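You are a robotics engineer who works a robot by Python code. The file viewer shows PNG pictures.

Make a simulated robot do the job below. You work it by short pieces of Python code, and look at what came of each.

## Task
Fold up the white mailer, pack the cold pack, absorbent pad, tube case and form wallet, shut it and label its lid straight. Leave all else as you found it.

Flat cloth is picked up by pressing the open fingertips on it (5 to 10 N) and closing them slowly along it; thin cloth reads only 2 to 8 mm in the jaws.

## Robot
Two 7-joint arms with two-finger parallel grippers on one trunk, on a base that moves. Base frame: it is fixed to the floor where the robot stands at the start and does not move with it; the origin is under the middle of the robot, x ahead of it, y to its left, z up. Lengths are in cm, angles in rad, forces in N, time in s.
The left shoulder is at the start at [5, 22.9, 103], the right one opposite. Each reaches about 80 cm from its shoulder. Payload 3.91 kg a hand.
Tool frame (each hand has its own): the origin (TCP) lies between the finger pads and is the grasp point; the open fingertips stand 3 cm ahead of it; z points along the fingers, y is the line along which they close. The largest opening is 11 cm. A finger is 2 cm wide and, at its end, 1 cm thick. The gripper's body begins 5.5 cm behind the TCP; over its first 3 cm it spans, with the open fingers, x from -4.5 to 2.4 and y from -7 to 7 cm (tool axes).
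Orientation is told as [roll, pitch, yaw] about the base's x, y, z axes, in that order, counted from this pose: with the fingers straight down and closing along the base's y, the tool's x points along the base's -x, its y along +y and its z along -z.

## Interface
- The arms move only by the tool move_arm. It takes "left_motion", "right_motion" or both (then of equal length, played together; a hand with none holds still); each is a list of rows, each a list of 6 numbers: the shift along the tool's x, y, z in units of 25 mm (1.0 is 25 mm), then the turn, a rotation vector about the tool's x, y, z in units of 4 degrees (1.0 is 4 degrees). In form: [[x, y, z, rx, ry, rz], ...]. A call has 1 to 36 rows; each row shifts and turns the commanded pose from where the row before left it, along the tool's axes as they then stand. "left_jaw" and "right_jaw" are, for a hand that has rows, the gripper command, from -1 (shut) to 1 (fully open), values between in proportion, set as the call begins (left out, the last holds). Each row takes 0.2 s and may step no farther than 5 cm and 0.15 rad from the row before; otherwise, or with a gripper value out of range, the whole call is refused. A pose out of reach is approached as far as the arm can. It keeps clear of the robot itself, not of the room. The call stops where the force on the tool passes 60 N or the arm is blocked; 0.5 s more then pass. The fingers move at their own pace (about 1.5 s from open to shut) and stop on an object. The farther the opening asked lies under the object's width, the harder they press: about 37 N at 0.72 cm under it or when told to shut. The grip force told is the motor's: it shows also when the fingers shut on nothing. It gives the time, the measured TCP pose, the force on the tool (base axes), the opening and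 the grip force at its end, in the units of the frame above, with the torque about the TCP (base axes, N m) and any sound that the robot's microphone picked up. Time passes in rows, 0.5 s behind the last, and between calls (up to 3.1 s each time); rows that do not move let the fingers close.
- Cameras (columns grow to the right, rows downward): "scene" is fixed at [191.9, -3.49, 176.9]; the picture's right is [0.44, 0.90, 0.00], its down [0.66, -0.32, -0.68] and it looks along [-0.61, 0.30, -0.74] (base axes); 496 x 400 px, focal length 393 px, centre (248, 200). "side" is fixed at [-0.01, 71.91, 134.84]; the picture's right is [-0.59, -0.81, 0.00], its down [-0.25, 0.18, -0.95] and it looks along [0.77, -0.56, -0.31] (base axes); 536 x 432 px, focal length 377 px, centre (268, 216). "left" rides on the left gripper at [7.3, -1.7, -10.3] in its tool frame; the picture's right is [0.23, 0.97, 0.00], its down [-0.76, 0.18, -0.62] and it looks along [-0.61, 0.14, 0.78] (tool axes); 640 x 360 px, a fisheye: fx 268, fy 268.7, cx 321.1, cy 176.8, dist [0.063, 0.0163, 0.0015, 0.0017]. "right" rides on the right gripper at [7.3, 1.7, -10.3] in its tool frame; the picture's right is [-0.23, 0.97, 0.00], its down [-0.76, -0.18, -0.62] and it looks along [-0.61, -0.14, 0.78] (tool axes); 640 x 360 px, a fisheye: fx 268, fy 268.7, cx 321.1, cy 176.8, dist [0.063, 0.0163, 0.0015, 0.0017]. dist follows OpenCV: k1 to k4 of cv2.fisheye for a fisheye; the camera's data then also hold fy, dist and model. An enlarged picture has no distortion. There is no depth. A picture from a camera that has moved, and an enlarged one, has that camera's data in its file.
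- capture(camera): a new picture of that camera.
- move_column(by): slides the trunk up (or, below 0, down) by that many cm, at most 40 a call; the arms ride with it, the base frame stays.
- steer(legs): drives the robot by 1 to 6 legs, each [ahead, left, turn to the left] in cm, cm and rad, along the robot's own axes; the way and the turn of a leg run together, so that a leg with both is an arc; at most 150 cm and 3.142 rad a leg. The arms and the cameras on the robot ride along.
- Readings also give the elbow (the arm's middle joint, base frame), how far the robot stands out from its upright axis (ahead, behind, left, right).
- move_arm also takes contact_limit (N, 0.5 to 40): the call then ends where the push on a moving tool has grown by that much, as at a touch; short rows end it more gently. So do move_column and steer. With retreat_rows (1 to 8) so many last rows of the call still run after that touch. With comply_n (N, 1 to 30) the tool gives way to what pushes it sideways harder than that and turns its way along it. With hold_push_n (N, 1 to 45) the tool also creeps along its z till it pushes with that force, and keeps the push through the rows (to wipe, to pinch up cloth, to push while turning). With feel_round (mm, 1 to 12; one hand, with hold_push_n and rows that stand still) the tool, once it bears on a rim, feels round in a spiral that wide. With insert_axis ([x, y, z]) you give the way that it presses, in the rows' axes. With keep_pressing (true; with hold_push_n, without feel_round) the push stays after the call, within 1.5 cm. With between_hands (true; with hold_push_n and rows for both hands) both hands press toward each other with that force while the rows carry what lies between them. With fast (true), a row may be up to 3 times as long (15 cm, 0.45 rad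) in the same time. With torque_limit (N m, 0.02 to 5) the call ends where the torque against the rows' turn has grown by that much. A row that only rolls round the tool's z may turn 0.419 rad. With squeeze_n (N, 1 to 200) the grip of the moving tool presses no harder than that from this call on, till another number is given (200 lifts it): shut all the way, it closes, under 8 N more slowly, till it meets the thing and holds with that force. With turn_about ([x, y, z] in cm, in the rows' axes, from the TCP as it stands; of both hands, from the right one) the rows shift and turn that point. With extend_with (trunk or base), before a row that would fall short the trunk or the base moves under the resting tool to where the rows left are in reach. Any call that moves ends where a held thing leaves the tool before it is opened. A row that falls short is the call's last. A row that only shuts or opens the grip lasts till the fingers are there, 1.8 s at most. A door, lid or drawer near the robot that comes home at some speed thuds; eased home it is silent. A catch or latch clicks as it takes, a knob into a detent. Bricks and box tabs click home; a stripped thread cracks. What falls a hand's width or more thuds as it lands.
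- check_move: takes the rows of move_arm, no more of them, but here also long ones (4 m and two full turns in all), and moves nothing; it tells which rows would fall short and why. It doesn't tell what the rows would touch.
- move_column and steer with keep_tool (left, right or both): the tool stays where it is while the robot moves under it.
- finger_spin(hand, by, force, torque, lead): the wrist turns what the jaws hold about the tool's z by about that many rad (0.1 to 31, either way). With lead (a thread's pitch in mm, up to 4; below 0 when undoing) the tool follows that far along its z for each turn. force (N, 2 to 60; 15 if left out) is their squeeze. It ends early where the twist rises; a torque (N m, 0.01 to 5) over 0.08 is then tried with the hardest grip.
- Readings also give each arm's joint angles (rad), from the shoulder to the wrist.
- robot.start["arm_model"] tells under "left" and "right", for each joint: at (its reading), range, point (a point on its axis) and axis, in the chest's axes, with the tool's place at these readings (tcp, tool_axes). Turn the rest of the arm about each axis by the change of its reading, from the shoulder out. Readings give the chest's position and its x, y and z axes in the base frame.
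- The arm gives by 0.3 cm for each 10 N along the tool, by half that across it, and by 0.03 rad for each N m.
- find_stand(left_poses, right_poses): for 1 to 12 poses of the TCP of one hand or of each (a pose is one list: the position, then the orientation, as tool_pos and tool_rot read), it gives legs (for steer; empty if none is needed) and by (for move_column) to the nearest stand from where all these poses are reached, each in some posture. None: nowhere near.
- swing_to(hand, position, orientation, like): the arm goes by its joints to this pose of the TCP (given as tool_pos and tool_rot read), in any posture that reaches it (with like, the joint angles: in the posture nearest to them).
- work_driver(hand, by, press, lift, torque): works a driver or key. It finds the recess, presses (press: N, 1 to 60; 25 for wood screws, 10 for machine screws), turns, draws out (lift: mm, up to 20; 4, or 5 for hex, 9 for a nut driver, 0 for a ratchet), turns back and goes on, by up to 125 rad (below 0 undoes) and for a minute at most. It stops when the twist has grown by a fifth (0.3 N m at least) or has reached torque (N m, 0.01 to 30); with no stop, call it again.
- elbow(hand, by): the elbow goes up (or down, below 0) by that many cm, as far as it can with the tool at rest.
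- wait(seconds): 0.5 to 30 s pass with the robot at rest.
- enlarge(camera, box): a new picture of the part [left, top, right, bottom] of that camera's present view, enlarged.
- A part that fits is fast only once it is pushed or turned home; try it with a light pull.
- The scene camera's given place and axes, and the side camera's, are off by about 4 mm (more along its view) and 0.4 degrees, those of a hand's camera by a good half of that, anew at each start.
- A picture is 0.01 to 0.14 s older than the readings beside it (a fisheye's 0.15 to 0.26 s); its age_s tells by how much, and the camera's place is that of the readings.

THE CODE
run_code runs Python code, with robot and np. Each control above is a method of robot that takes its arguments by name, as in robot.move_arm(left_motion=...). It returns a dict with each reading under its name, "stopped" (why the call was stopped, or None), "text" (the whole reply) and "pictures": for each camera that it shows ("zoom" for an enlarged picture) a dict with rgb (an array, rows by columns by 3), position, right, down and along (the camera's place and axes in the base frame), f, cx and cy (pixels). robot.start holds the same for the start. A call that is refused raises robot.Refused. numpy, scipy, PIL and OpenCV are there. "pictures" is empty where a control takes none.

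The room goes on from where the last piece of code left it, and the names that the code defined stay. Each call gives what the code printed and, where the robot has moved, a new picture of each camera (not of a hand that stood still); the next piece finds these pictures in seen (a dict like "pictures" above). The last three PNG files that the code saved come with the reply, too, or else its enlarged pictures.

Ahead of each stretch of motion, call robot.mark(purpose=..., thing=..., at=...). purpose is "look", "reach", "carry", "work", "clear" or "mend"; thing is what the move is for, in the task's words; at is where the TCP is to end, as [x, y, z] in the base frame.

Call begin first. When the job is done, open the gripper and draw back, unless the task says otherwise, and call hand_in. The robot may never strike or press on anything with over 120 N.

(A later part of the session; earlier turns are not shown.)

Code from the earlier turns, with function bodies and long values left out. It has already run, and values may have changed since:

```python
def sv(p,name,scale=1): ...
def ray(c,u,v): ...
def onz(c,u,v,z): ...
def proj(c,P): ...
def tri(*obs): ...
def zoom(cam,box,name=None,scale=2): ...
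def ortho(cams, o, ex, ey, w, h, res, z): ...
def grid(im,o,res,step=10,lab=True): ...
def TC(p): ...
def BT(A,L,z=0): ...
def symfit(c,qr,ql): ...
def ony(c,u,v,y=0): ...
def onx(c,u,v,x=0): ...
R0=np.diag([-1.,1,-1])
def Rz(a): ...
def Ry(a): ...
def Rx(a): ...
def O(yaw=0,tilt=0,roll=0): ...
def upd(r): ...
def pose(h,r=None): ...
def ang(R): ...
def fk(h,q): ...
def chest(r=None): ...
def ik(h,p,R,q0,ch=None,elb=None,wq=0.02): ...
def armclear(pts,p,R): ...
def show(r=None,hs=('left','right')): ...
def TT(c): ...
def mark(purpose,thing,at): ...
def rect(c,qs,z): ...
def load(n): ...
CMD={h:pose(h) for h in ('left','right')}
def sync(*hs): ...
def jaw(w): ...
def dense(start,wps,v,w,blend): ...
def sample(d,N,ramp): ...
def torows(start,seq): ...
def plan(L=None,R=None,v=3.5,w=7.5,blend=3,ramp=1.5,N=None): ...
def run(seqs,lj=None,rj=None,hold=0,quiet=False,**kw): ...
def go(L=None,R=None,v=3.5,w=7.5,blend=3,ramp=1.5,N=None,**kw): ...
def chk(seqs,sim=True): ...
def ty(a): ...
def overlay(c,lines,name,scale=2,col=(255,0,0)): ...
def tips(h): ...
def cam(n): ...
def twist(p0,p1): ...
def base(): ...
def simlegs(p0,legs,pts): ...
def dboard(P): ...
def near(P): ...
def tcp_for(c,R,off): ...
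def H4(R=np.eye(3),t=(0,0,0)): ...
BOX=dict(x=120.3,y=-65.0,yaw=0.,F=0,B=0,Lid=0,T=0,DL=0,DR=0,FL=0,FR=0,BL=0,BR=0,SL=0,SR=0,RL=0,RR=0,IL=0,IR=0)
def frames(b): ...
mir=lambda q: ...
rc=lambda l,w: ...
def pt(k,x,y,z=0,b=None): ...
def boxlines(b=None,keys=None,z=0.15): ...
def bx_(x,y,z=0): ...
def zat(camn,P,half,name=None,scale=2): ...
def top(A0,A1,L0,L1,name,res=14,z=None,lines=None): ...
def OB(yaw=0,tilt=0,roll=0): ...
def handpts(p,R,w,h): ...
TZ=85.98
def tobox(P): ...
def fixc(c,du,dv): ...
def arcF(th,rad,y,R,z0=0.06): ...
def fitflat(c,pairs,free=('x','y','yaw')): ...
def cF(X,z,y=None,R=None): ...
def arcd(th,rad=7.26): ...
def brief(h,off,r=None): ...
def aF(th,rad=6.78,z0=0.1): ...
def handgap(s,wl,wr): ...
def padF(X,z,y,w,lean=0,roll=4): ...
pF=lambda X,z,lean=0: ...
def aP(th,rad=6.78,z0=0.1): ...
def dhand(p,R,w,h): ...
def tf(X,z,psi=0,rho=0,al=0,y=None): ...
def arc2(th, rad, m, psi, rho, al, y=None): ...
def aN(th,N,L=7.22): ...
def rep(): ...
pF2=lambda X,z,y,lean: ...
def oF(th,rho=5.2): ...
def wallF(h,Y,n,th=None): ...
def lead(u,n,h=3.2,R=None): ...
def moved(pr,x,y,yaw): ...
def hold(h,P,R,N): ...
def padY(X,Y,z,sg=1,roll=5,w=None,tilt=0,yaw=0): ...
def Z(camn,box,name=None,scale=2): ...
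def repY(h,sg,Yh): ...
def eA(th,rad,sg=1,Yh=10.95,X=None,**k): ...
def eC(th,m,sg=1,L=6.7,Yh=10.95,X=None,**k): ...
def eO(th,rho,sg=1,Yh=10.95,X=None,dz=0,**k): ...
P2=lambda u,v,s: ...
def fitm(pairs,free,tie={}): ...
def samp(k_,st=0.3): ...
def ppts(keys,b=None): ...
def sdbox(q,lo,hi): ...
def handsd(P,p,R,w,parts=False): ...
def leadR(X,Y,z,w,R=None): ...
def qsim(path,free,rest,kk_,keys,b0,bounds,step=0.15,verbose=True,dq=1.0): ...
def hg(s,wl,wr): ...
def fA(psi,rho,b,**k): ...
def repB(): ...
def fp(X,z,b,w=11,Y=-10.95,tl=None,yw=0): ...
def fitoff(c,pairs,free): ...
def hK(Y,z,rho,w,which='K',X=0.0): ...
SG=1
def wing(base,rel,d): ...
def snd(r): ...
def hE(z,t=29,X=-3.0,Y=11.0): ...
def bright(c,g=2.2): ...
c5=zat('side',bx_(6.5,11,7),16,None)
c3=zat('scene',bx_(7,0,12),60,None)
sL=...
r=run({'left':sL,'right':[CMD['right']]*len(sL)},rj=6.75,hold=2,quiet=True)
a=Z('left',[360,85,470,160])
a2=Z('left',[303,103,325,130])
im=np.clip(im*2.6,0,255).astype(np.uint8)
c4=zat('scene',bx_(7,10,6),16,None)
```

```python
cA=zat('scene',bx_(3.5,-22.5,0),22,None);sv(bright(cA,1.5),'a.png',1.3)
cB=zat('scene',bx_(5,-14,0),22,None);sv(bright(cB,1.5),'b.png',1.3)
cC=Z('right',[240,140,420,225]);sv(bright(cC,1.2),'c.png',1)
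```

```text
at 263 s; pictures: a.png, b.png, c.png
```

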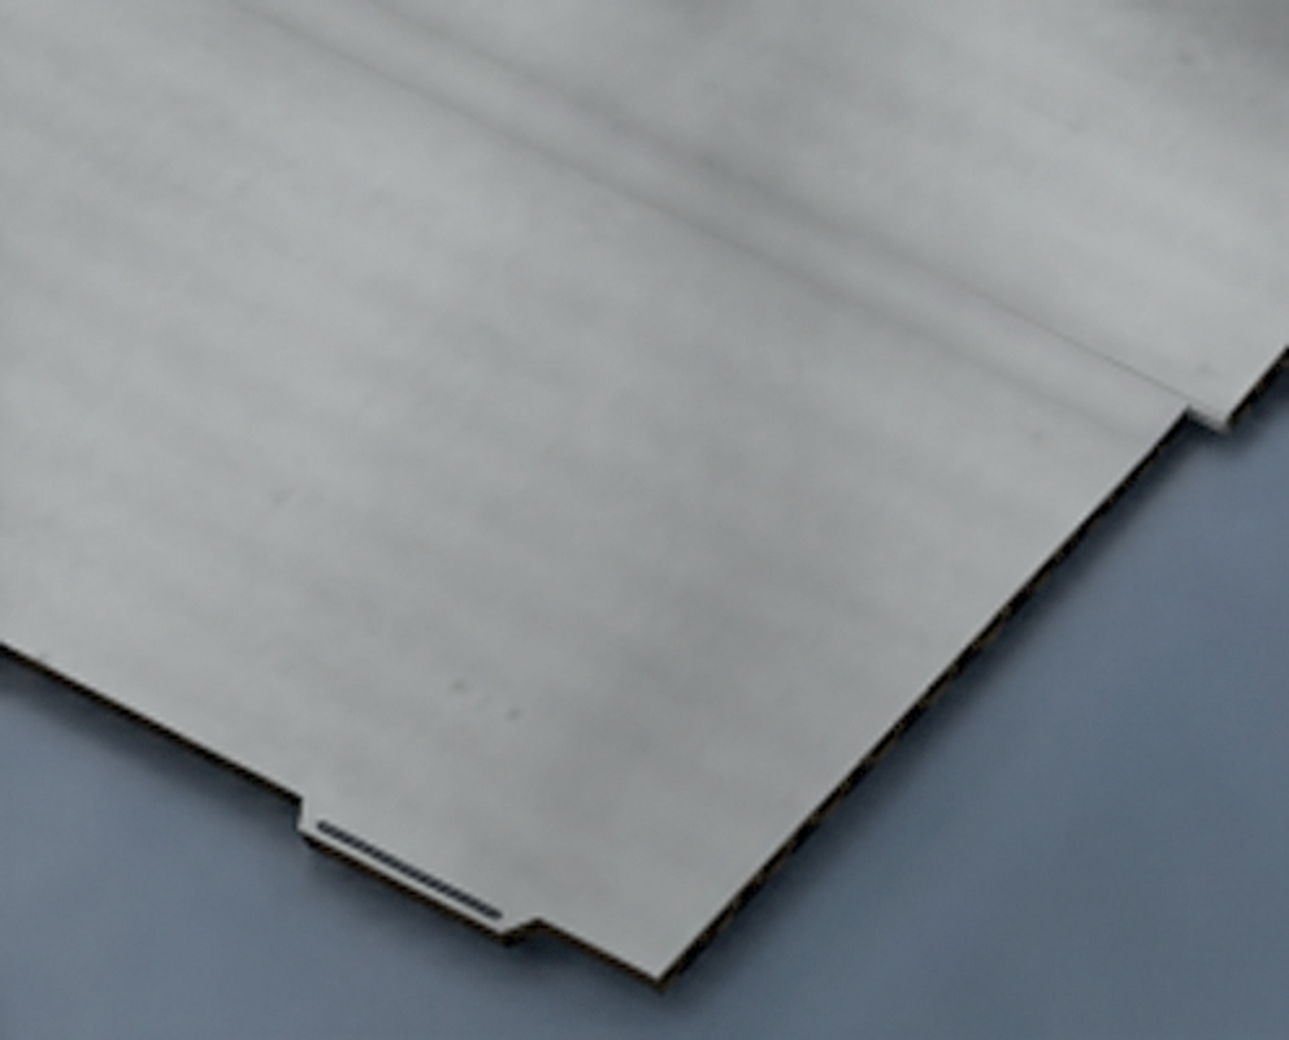

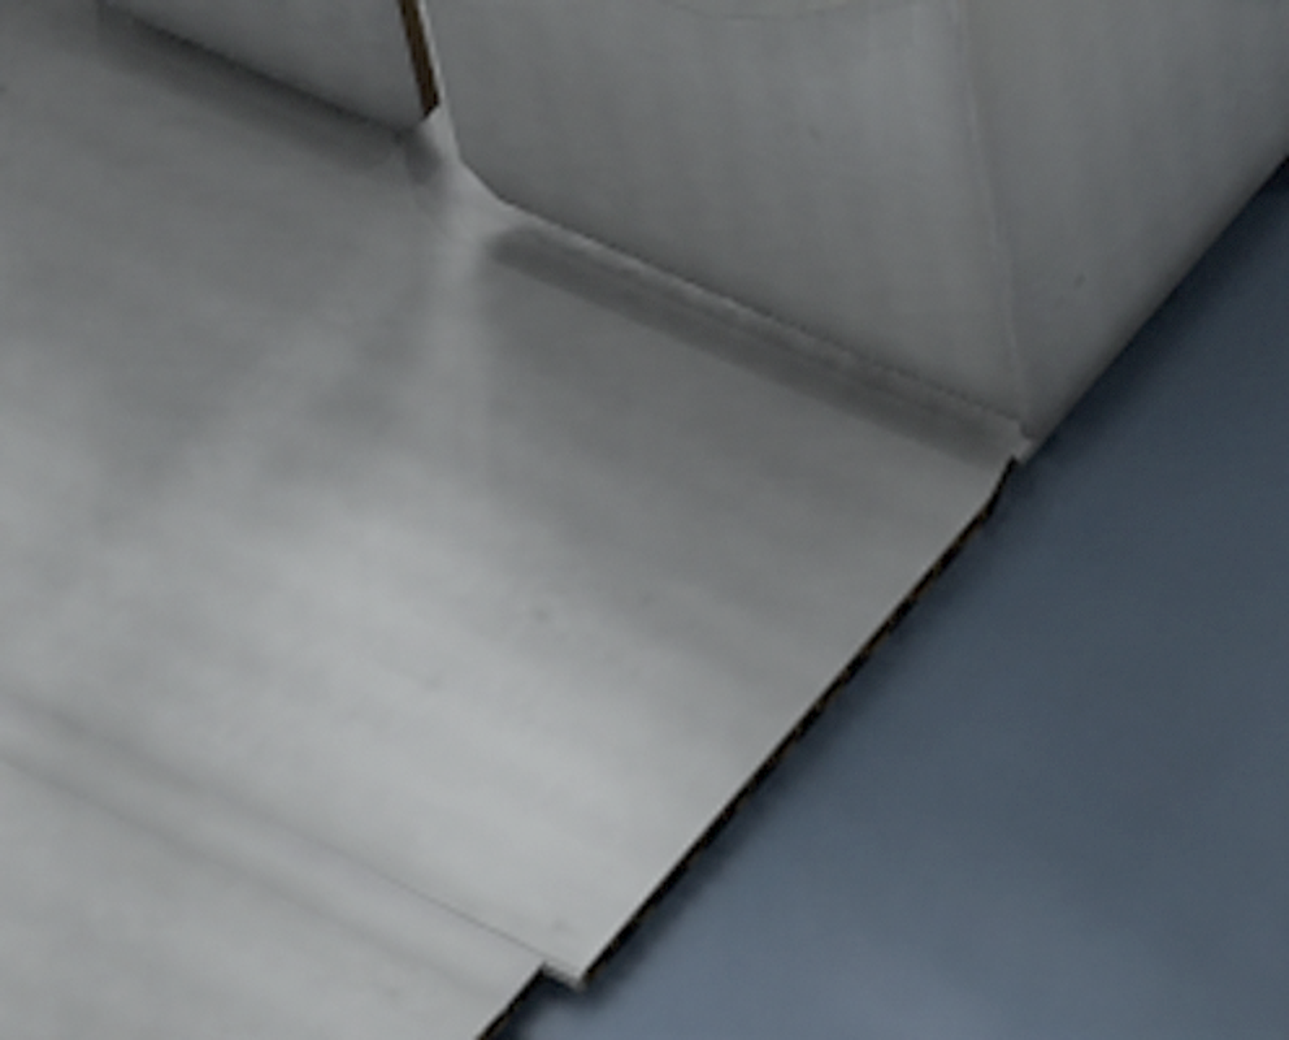

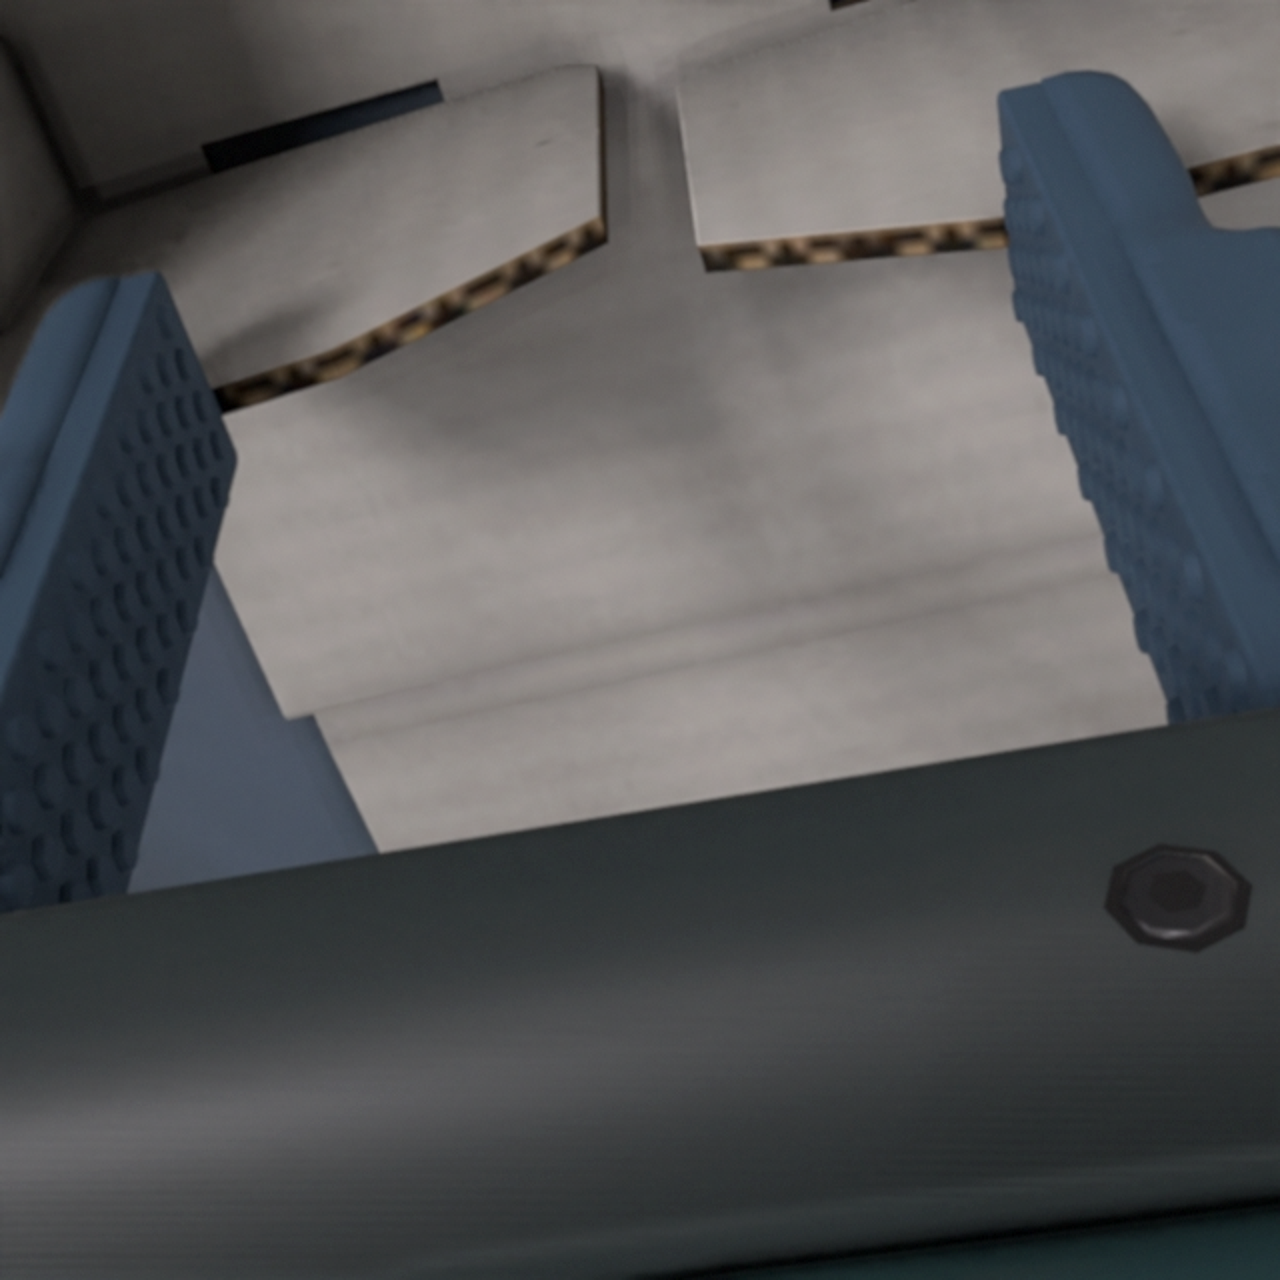

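```python
for nm,(u,v) in dict(outer_end=(1225,424),notch=(1187,404),crease2=(1150,447),tip=(659,978),root_far=(539,918),tabtip_far=(503,933),tabtip_near=(300,829),root_near=(302,796),slit_far=(499,916),slit_near=(319,824)).items():
    print(nm,tobox(onz(cA,*P2(u,v,1.3),TZ+0.3)))
for nm,(u,v) in dict(outer_end=(580,980),hinge_corner=(1013,457),chamfer_end=(992,497),floor_corner=(1024,460)).items():
    print(nm,tobox(onz(cB,*P2(u,v,1.3),TZ+0.3)))
```

```text
outer_end [  7.6  -18.96   0.3 ]
notch [  7.14 -18.94   0.3 ]
crease2 [  7.13 -19.53   0.3 ]
tip [  6.78 -26.6    0.3 ]
root_far [  5.37 -26.61   0.3 ]
tabtip_far [  5.18 -26.9    0.3 ]
tabtip_near [  2.76 -26.88   0.3 ]
root_near [  2.54 -26.58   0.3 ]
slit_far [  5.03 -26.76   0.3 ]
slit_near [  2.88 -26.75   0.3 ]
outer_end [  7.6  -18.96   0.3 ]
hinge_corner [  7.54 -11.64   0.3 ]
chamfer_end [  7.65 -12.16   0.3 ]
floor_corner [  7.66 -11.62   0.3 ]
at 263 s; pictures: none, as the robot has not moved
```

```python
c3=zat('scene',bx_(3,-18,0),45,None);overlay(c3,boxlines(keys=['SR','RR','IR']),'c.png',scale=1)
mark('work','white mailer: left inner wall, check',hE(8.1)[0])
r=run({'left':[hE(z,t=t,X=X,Y=Y) for z,t,X,Y in ((6.4,30,-3.0,11.15),(7.2,29.5,-2.9,10.95),(7.8,29,-2.85,10.8))]},quiet=True);brief('left',[2.4,0,-5.5])
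r=run({'left':[hE(8.15,X=-2.85,Y=10.6)]},lj=1.6,hold=2,quiet=True);brief('left',[2.4,0,-5.5]);print(snd(r),r['left_grip_force']);repB()
a=Z('left',[360,85,470,160]);sv(a,'a.png',0.7)
a2=Z('left',[303,103,325,130]);im=a2['rgb'].astype(float);im=np.clip(im*2.6,0,255).astype(np.uint8);sv(im[200:900,300:900],'b.png',1.4)
```

```text
left at [-2.74 10.67  7.84] cmd [-2.85 10.8   7.8 ] F [ 0.97  1.52 -0.7 ] M [0.07 0.23 0.09] w 0.95  []
left at [-2.93 10.7   8.31] cmd [-2.85 10.6   8.15] F [ 0.17 -0.62 -0.9 ] M [-0.05 -0.    0.01] w 1.59  []
[] 0.7
 far [  3.45 -11.     7.16] near [ -3.32 -10.67   7.14] psi 117.8 rad 7.92 N 3.0 T 1.2 F [-0.34  1.23  3.2 ] M [-0.   -0.12  0.  ] w 6.78
at 266 s; pictures: scene, left, side, c.png, a.png, b.png
```

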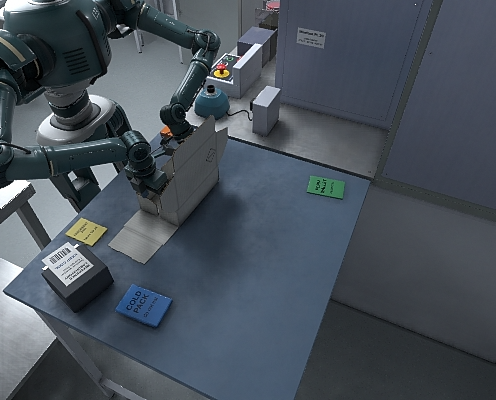

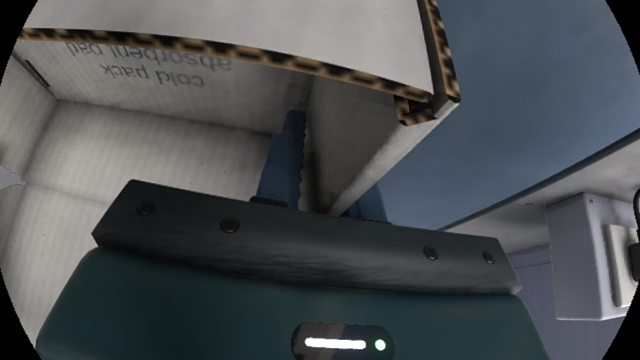

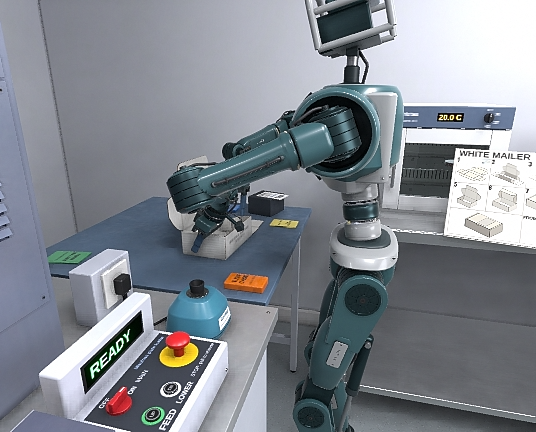

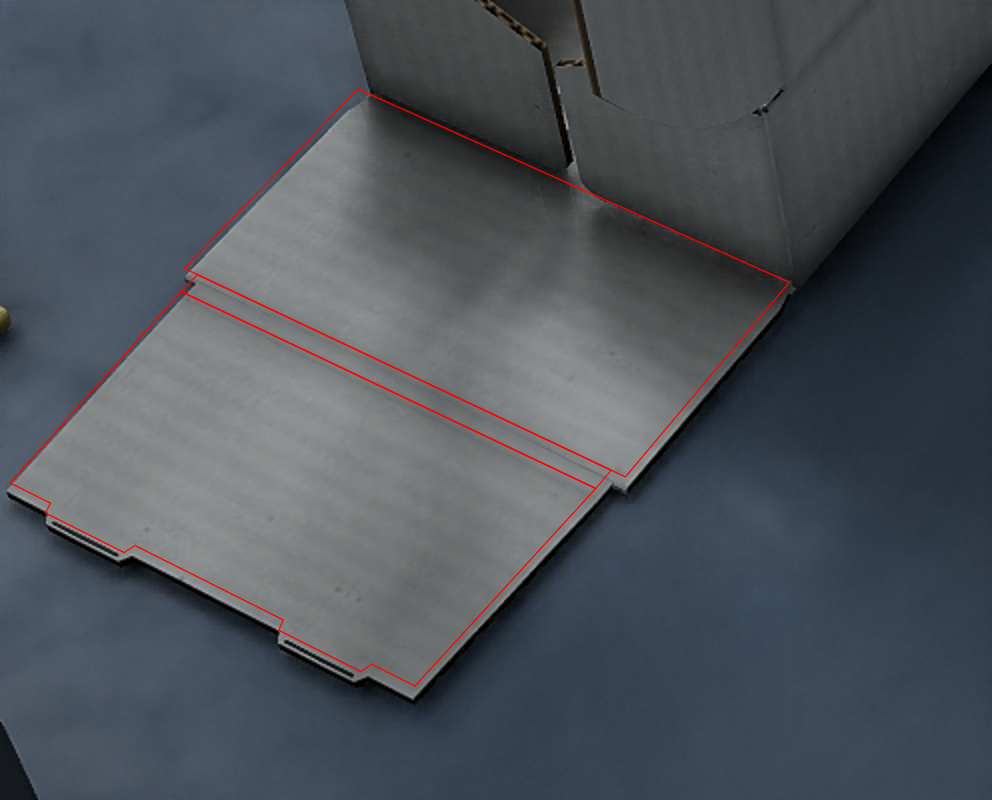

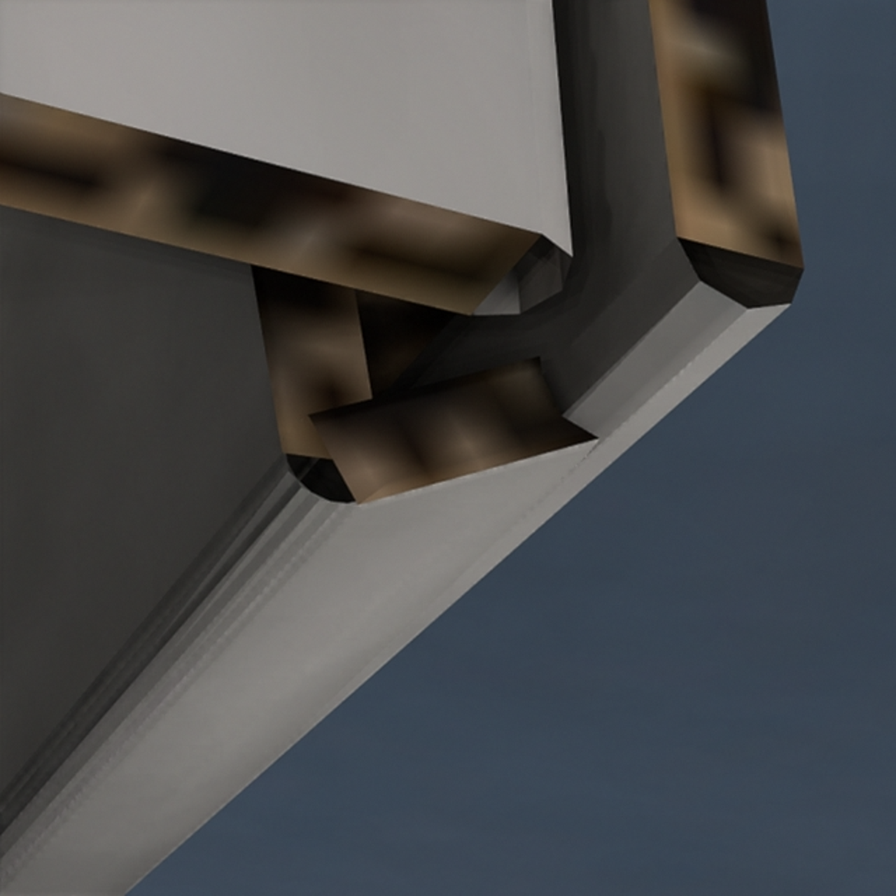

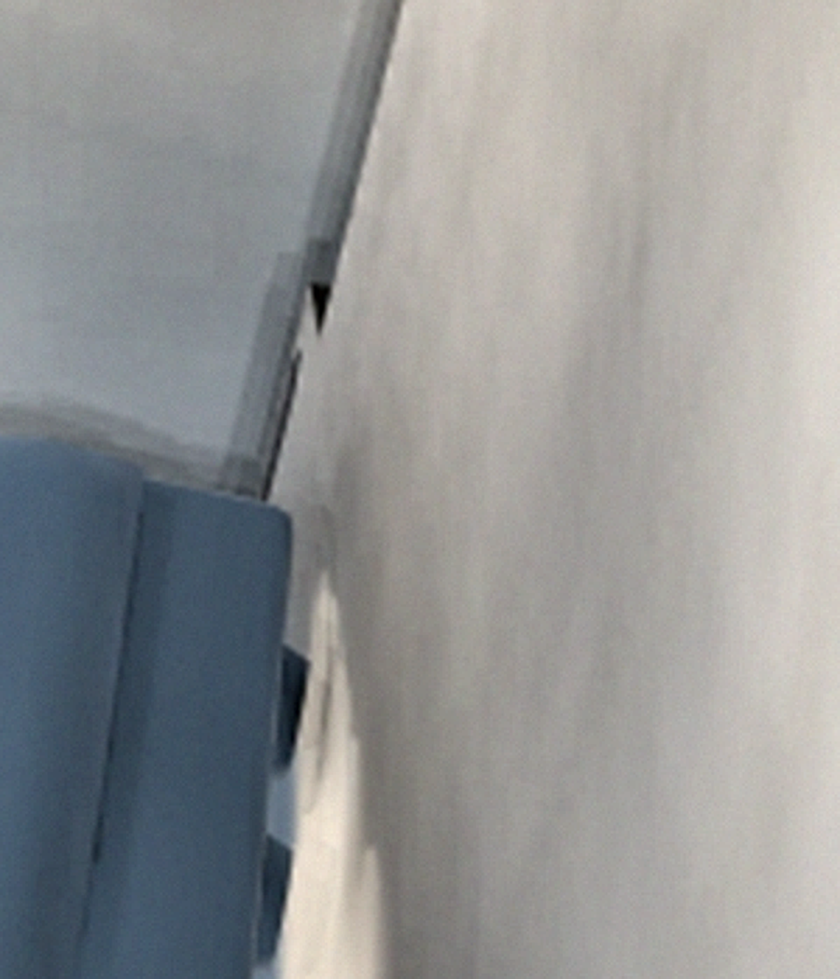

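```python
pairs=[(c3,('SR',(7.3,7.3,.15),(628,488))),(c3,('SR',(7.3,-7.3,.15),(185,276))),(c3,('IR',(7,6.55,.15),(414,697))),(c3,('IR',(7,-6.55,.15),(8,491)))]
fitm(pairs,('x','y','yaw'))
brief('left',[2.4,0,-5.5])
mark('work','white mailer: left inner wall',hE(7.45)[0])
r=run({'left':[hE(z,t=t,X=X,Y=Y) for z,t,X,Y in ((7.7,29,-3.1,10.95),(7.2,29.5,-3.1,11.0),(6.7,30,-3.1,11.1),(6.3,30,-3.15,11.2),(6.05,30.5,-3.2,11.25))]},hold=1,quiet=True);brief('left',[2.4,0,-5.5]);print(snd(r))
a=Z('left',[360,85,470,160]);sv(a,'a.png',0.7)
a2=Z('left',[295,180,385,245]);sv(bright(a2,1.6),'b.png',0.7)
```

```text
{'x': 90.99, 'y': -54.71, 'yaw': -3.58} res [-2. -0.  0.  1.  0. -0.  2.  0.]
left at [-3.29 10.93  8.31] cmd [-3.21 10.83  8.15] F [ 0.17 -0.62 -0.9 ] M [-0.05 -0.    0.01] w 1.59  []
left at [-3.3  10.84  7.58] cmd [-3.2  11.25  6.05] F [ 1.57 -1.24 26.8 ] M [0.05 1.18 0.08] w 1.6  []
[]
at 267 s; pictures: scene, left, side, a.png, b.png
```

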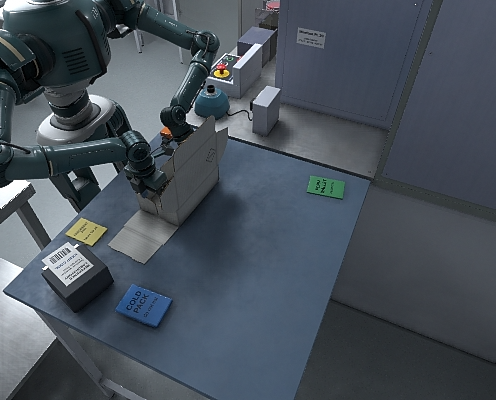

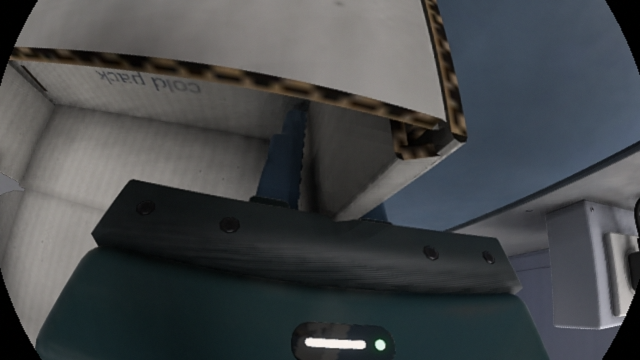

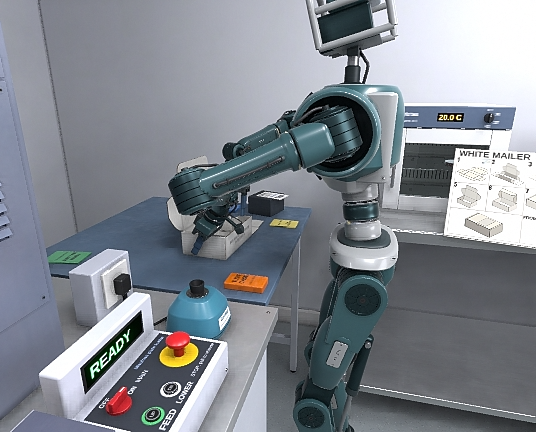

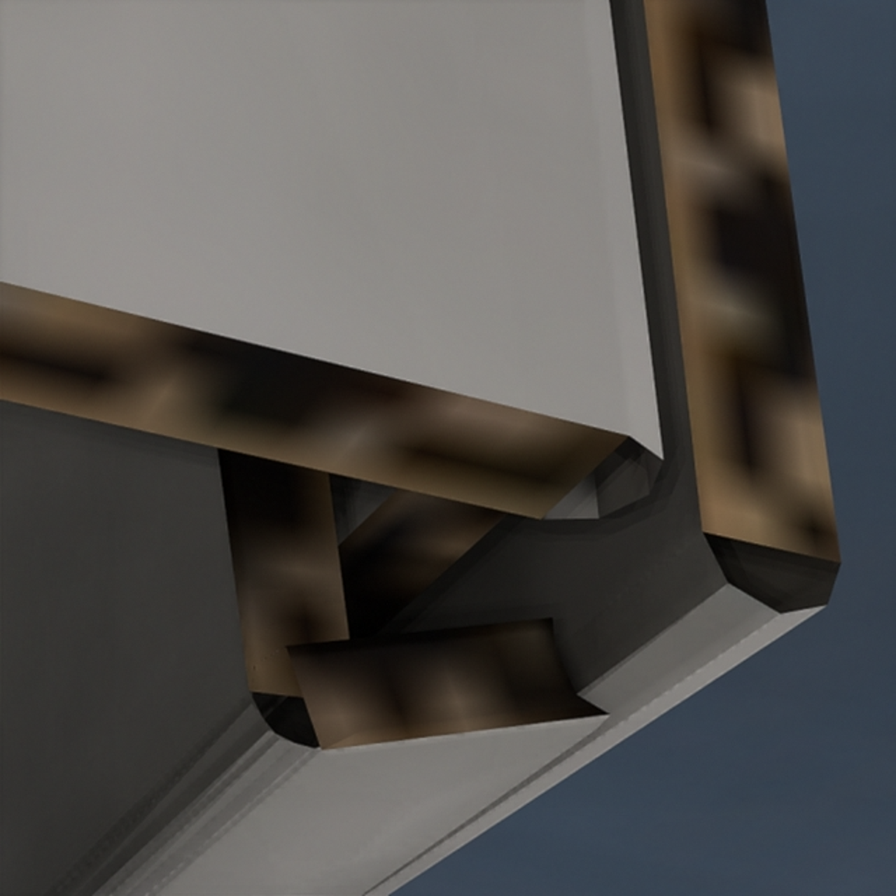

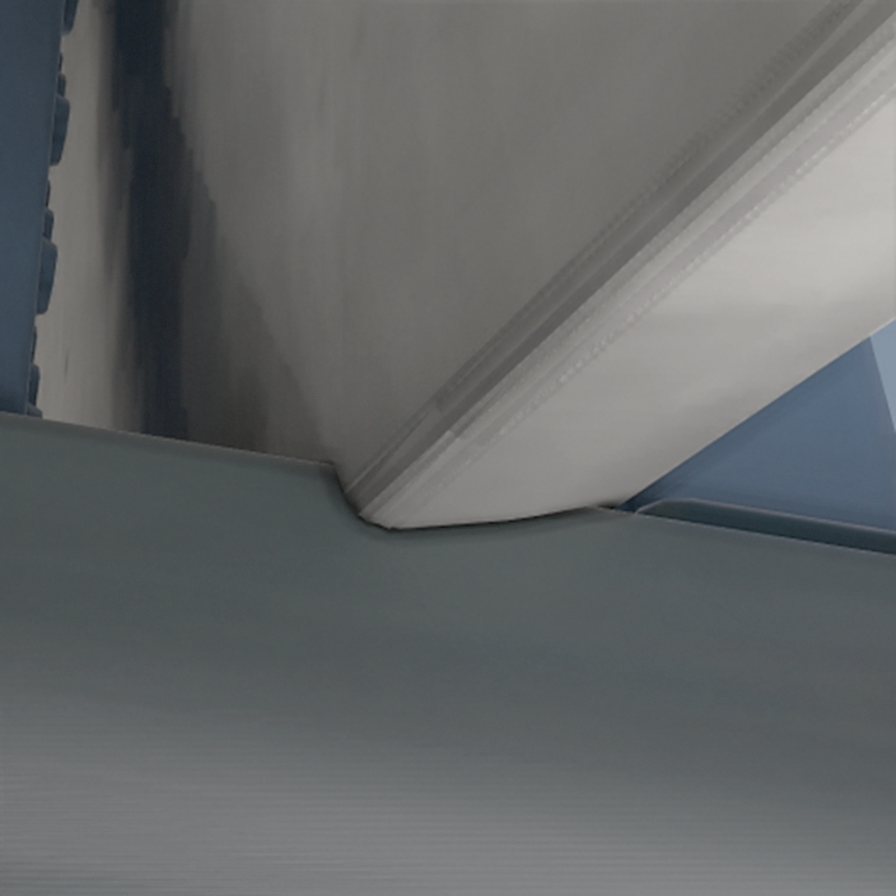

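```python
r=run({'left':[CMD['left']]},lj=0,squeeze_n=7.5,hold=3,quiet=True);brief('left',[2.4,0,-5.5]);print(snd(r),r['left_grip_force'],list(r.keys())[-8:])
a=Z('left',[360,85,470,160]);sv(a,'a.png',0.7)
a2=Z('left',[295,180,385,245]);sv(bright(a2,1.6),'b.png',0.7)
```

```text
left at [-3.3  10.85  7.56] cmd [-3.2  11.25  6.05] F [ 1.27 -2.87 26.2 ] M [0.08 1.27 0.12] w 1.49  []
[] 7.4 ["left joints allow a turn about the tool's z of", 'trunk travel left (down, up)', 'robot x, y, heading', 'stands out', 'chest position', 'chest axes', 'stops so far', 'pictures']
at 268 s; pictures: scene, side, a.png, b.png
```

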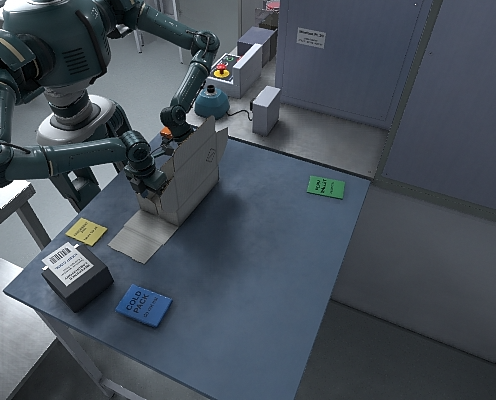

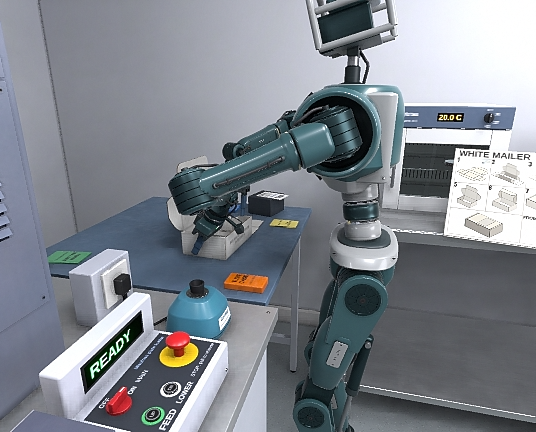

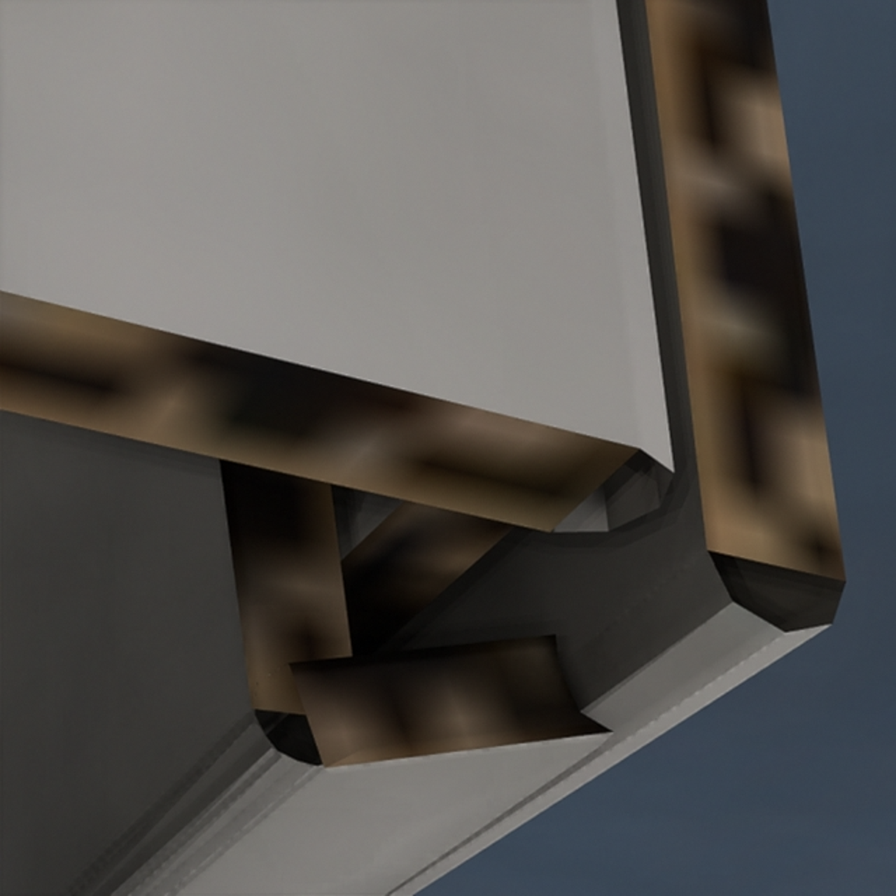

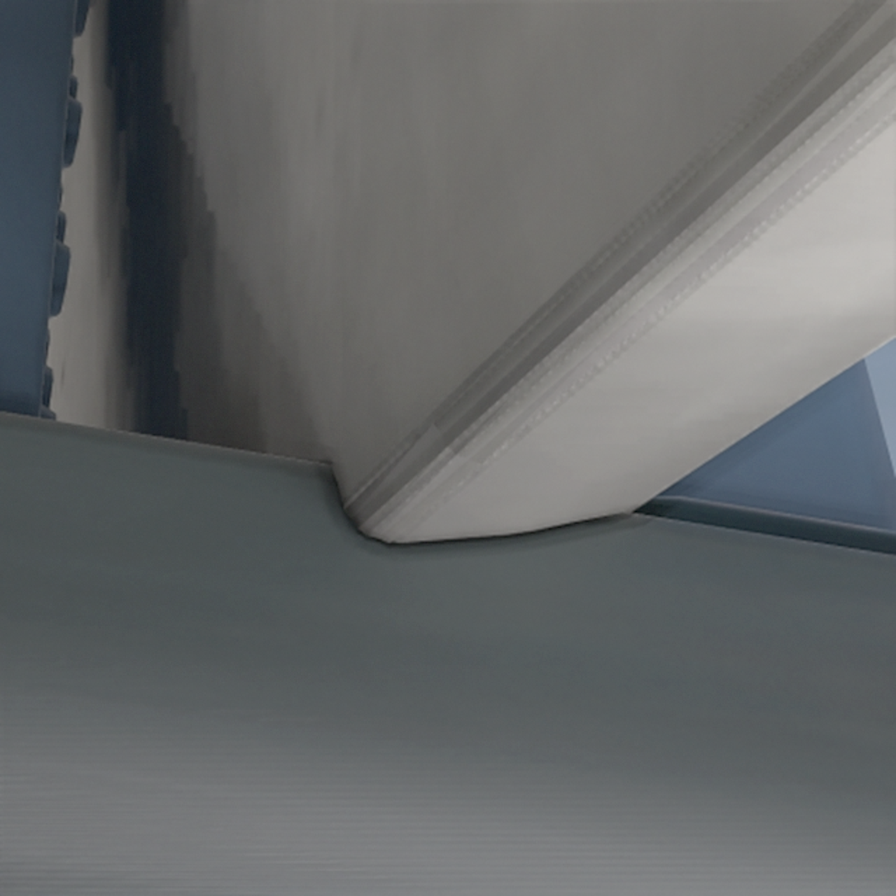

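```python
def hE(z,t=29,X=-3.0,Y=11.0,ro=0):
    R=Rz(BOX['yaw'])@Rx(SG*ro)@Ry(-t)@R0;return (tcp_for(bx_(X,SG*Y,z),R,[2.4,0,-5.5]),R)
p,R=hE(7.5,t=31.5,X=-3.3,Y=10.85,ro=9);print(tobox(p+R@[1,-1.2,3]),tobox(p+R@[1,-2.2,3]),tobox(p+R@[1,1.2,3]))
seq=[hE(6.05,t=t,X=-3.2,Y=11.25,ro=ro) for t,ro in ((31,0.5),(31.5,2),(32,3.5),(32.5,5),(33,6),(33,7),(33,7.8),(33,8.5),(33,9.2))]
mark('work','white mailer: left inner wall',seq[-1][0])
r=run({'left':seq},lj=2.4,squeeze_n=200,hold=2,quiet=True);brief('left',[2.4,0,-5.5]);print(snd(r),r['left_grip_force'],tobox(pose('left')[0]+pose('left')[1]@[1,-1.2,3]));repB()
a=Z('left',[360,85,470,160]);sv(a,'a.png',0.7)
a2=Z('left',[295,180,385,245]);sv(bright(a2,1.6),'b.png',0.7)
a2=Z('left',[303,103,325,130]);im=a2['rgb'].astype(float);im=np.clip(im*2.6,0,255).astype(np.uint8);sv(im,'c.png',0.7)
```

```text
[ 2.33 10.68  0.88] [2.33 9.7  0.72] [ 2.33 13.05  1.25]
left at [-3.17 10.8   7.51] cmd [-3.2  11.25  6.05] F [ 0.92 -4.22 23.2 ] M [-0.79  1.37 -0.54] w 2.59  []
[] 6.6 [ 2.38 10.2   0.84]
 far [  3.18 -10.74   7.2 ] near [ -3.63 -10.44   7.19] psi 119.4 rad 8.09 N 4.2 T 2.3 F [-0.04  0.64  4.8 ] M [-0.01 -0.05 -0.01] w 6.81
at 272 s; pictures: scene, left, side, a.png, b.png, c.png
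```

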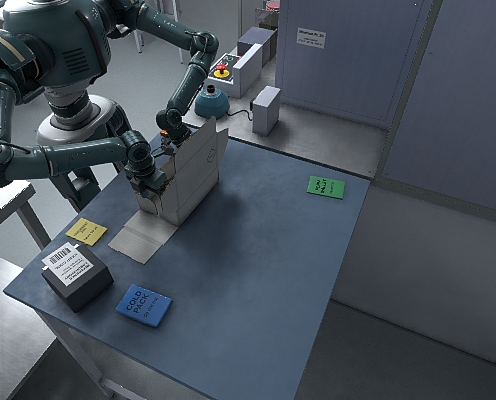

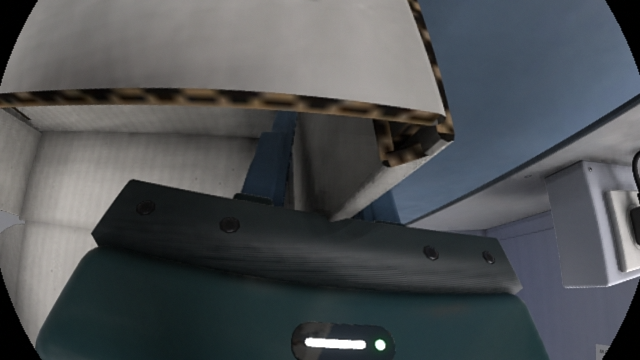

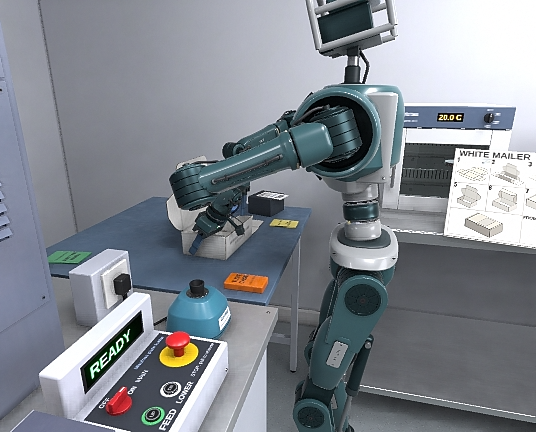

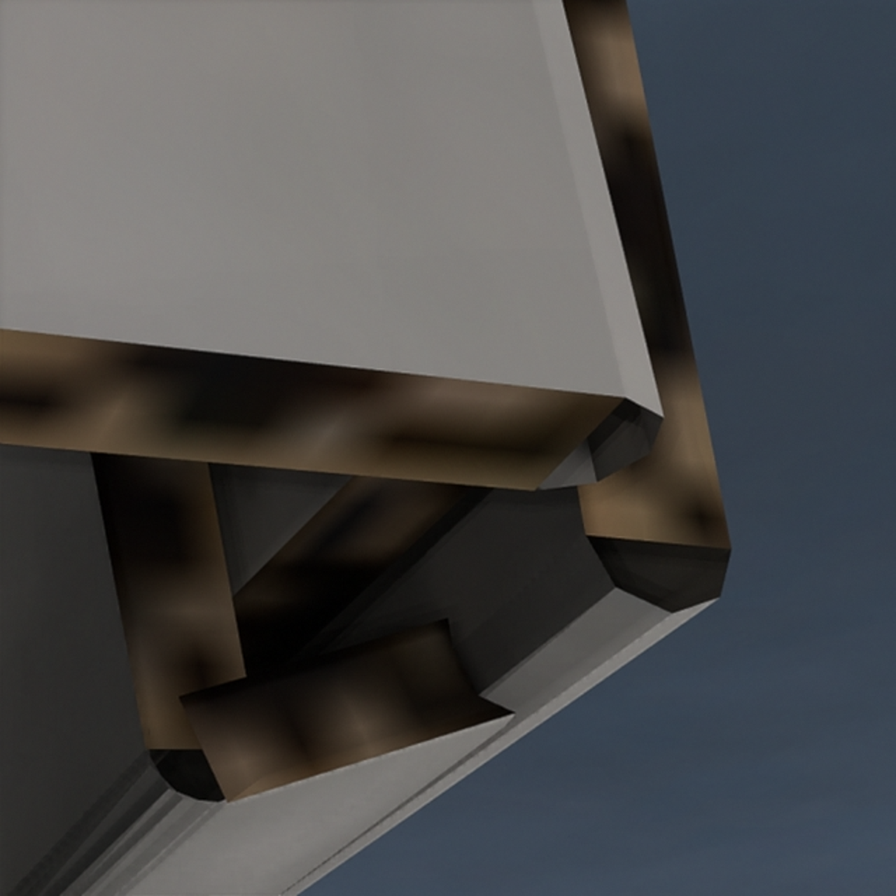

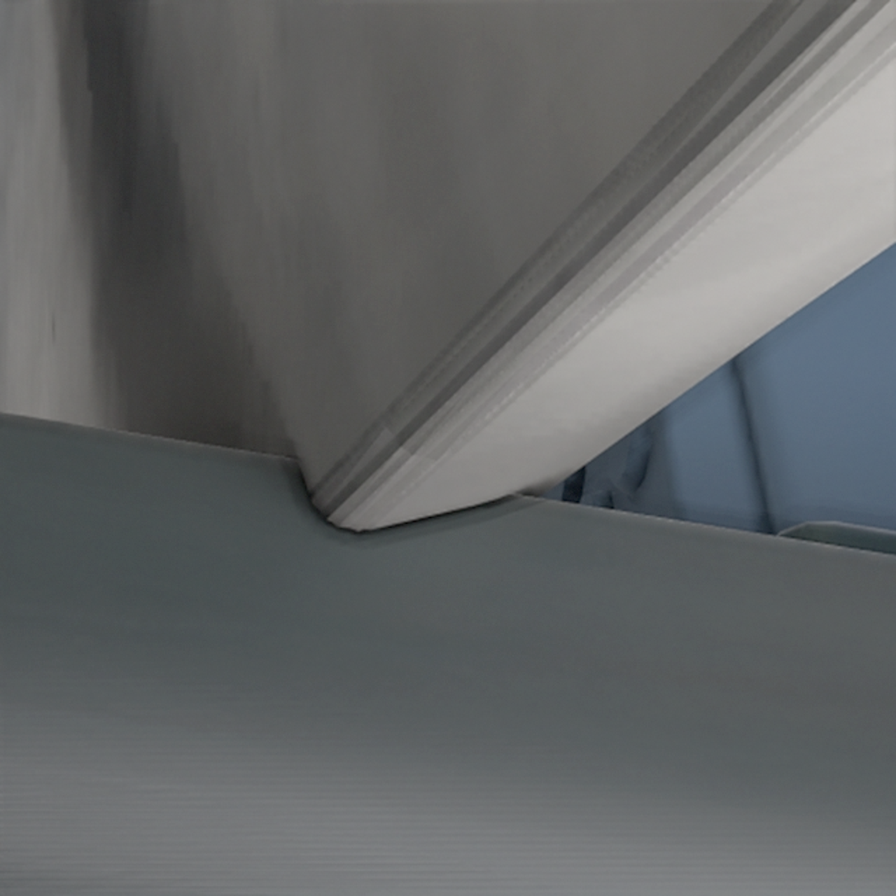

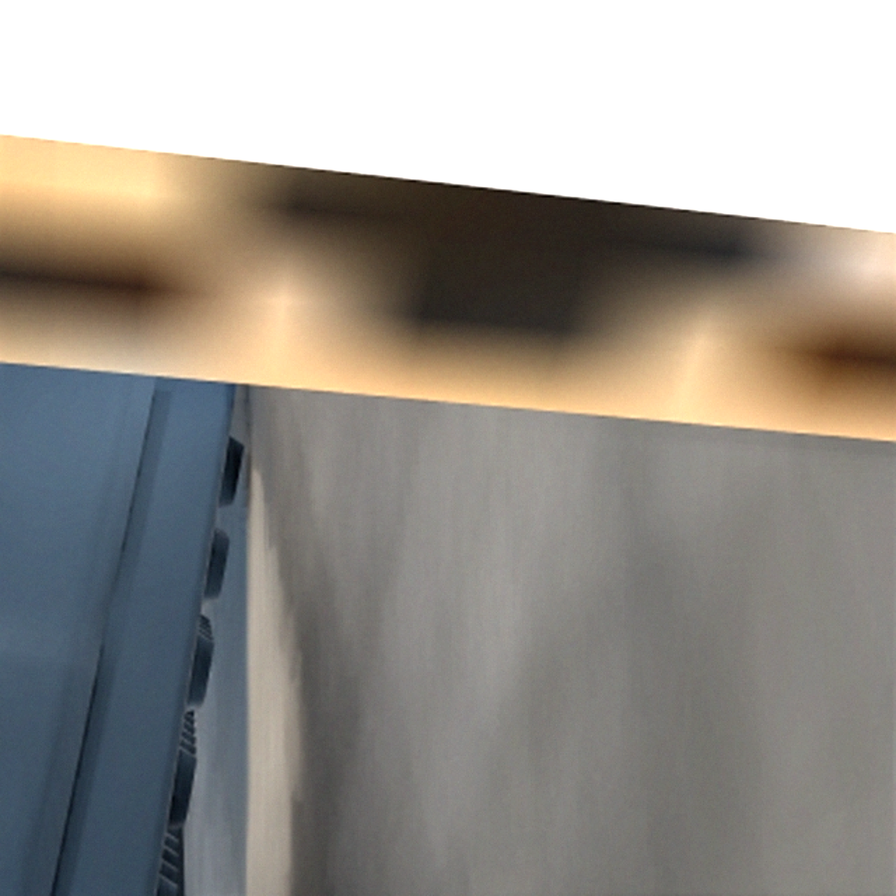

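```python
c3=zat('scene',bx_(2,-12,7),50,None)
overlay(c3,boxlines(dict(BOX,F=90,B=90,FR=95,BR=89),keys=['B','Lid','DR','T','SR','F','FR','BR'],z=-0.15),'a.png',scale=1.5)
c4=zat('scene',bx_(7,10,6),16,None);sv(bright(c4,1.5),'c.png',.7)
cC=Z('right',[200,70,470,200]);sv(bright(cC,1.2),'b.png',0.9)
```

```text
at 272 s; pictures: a.png, c.png, b.png
```

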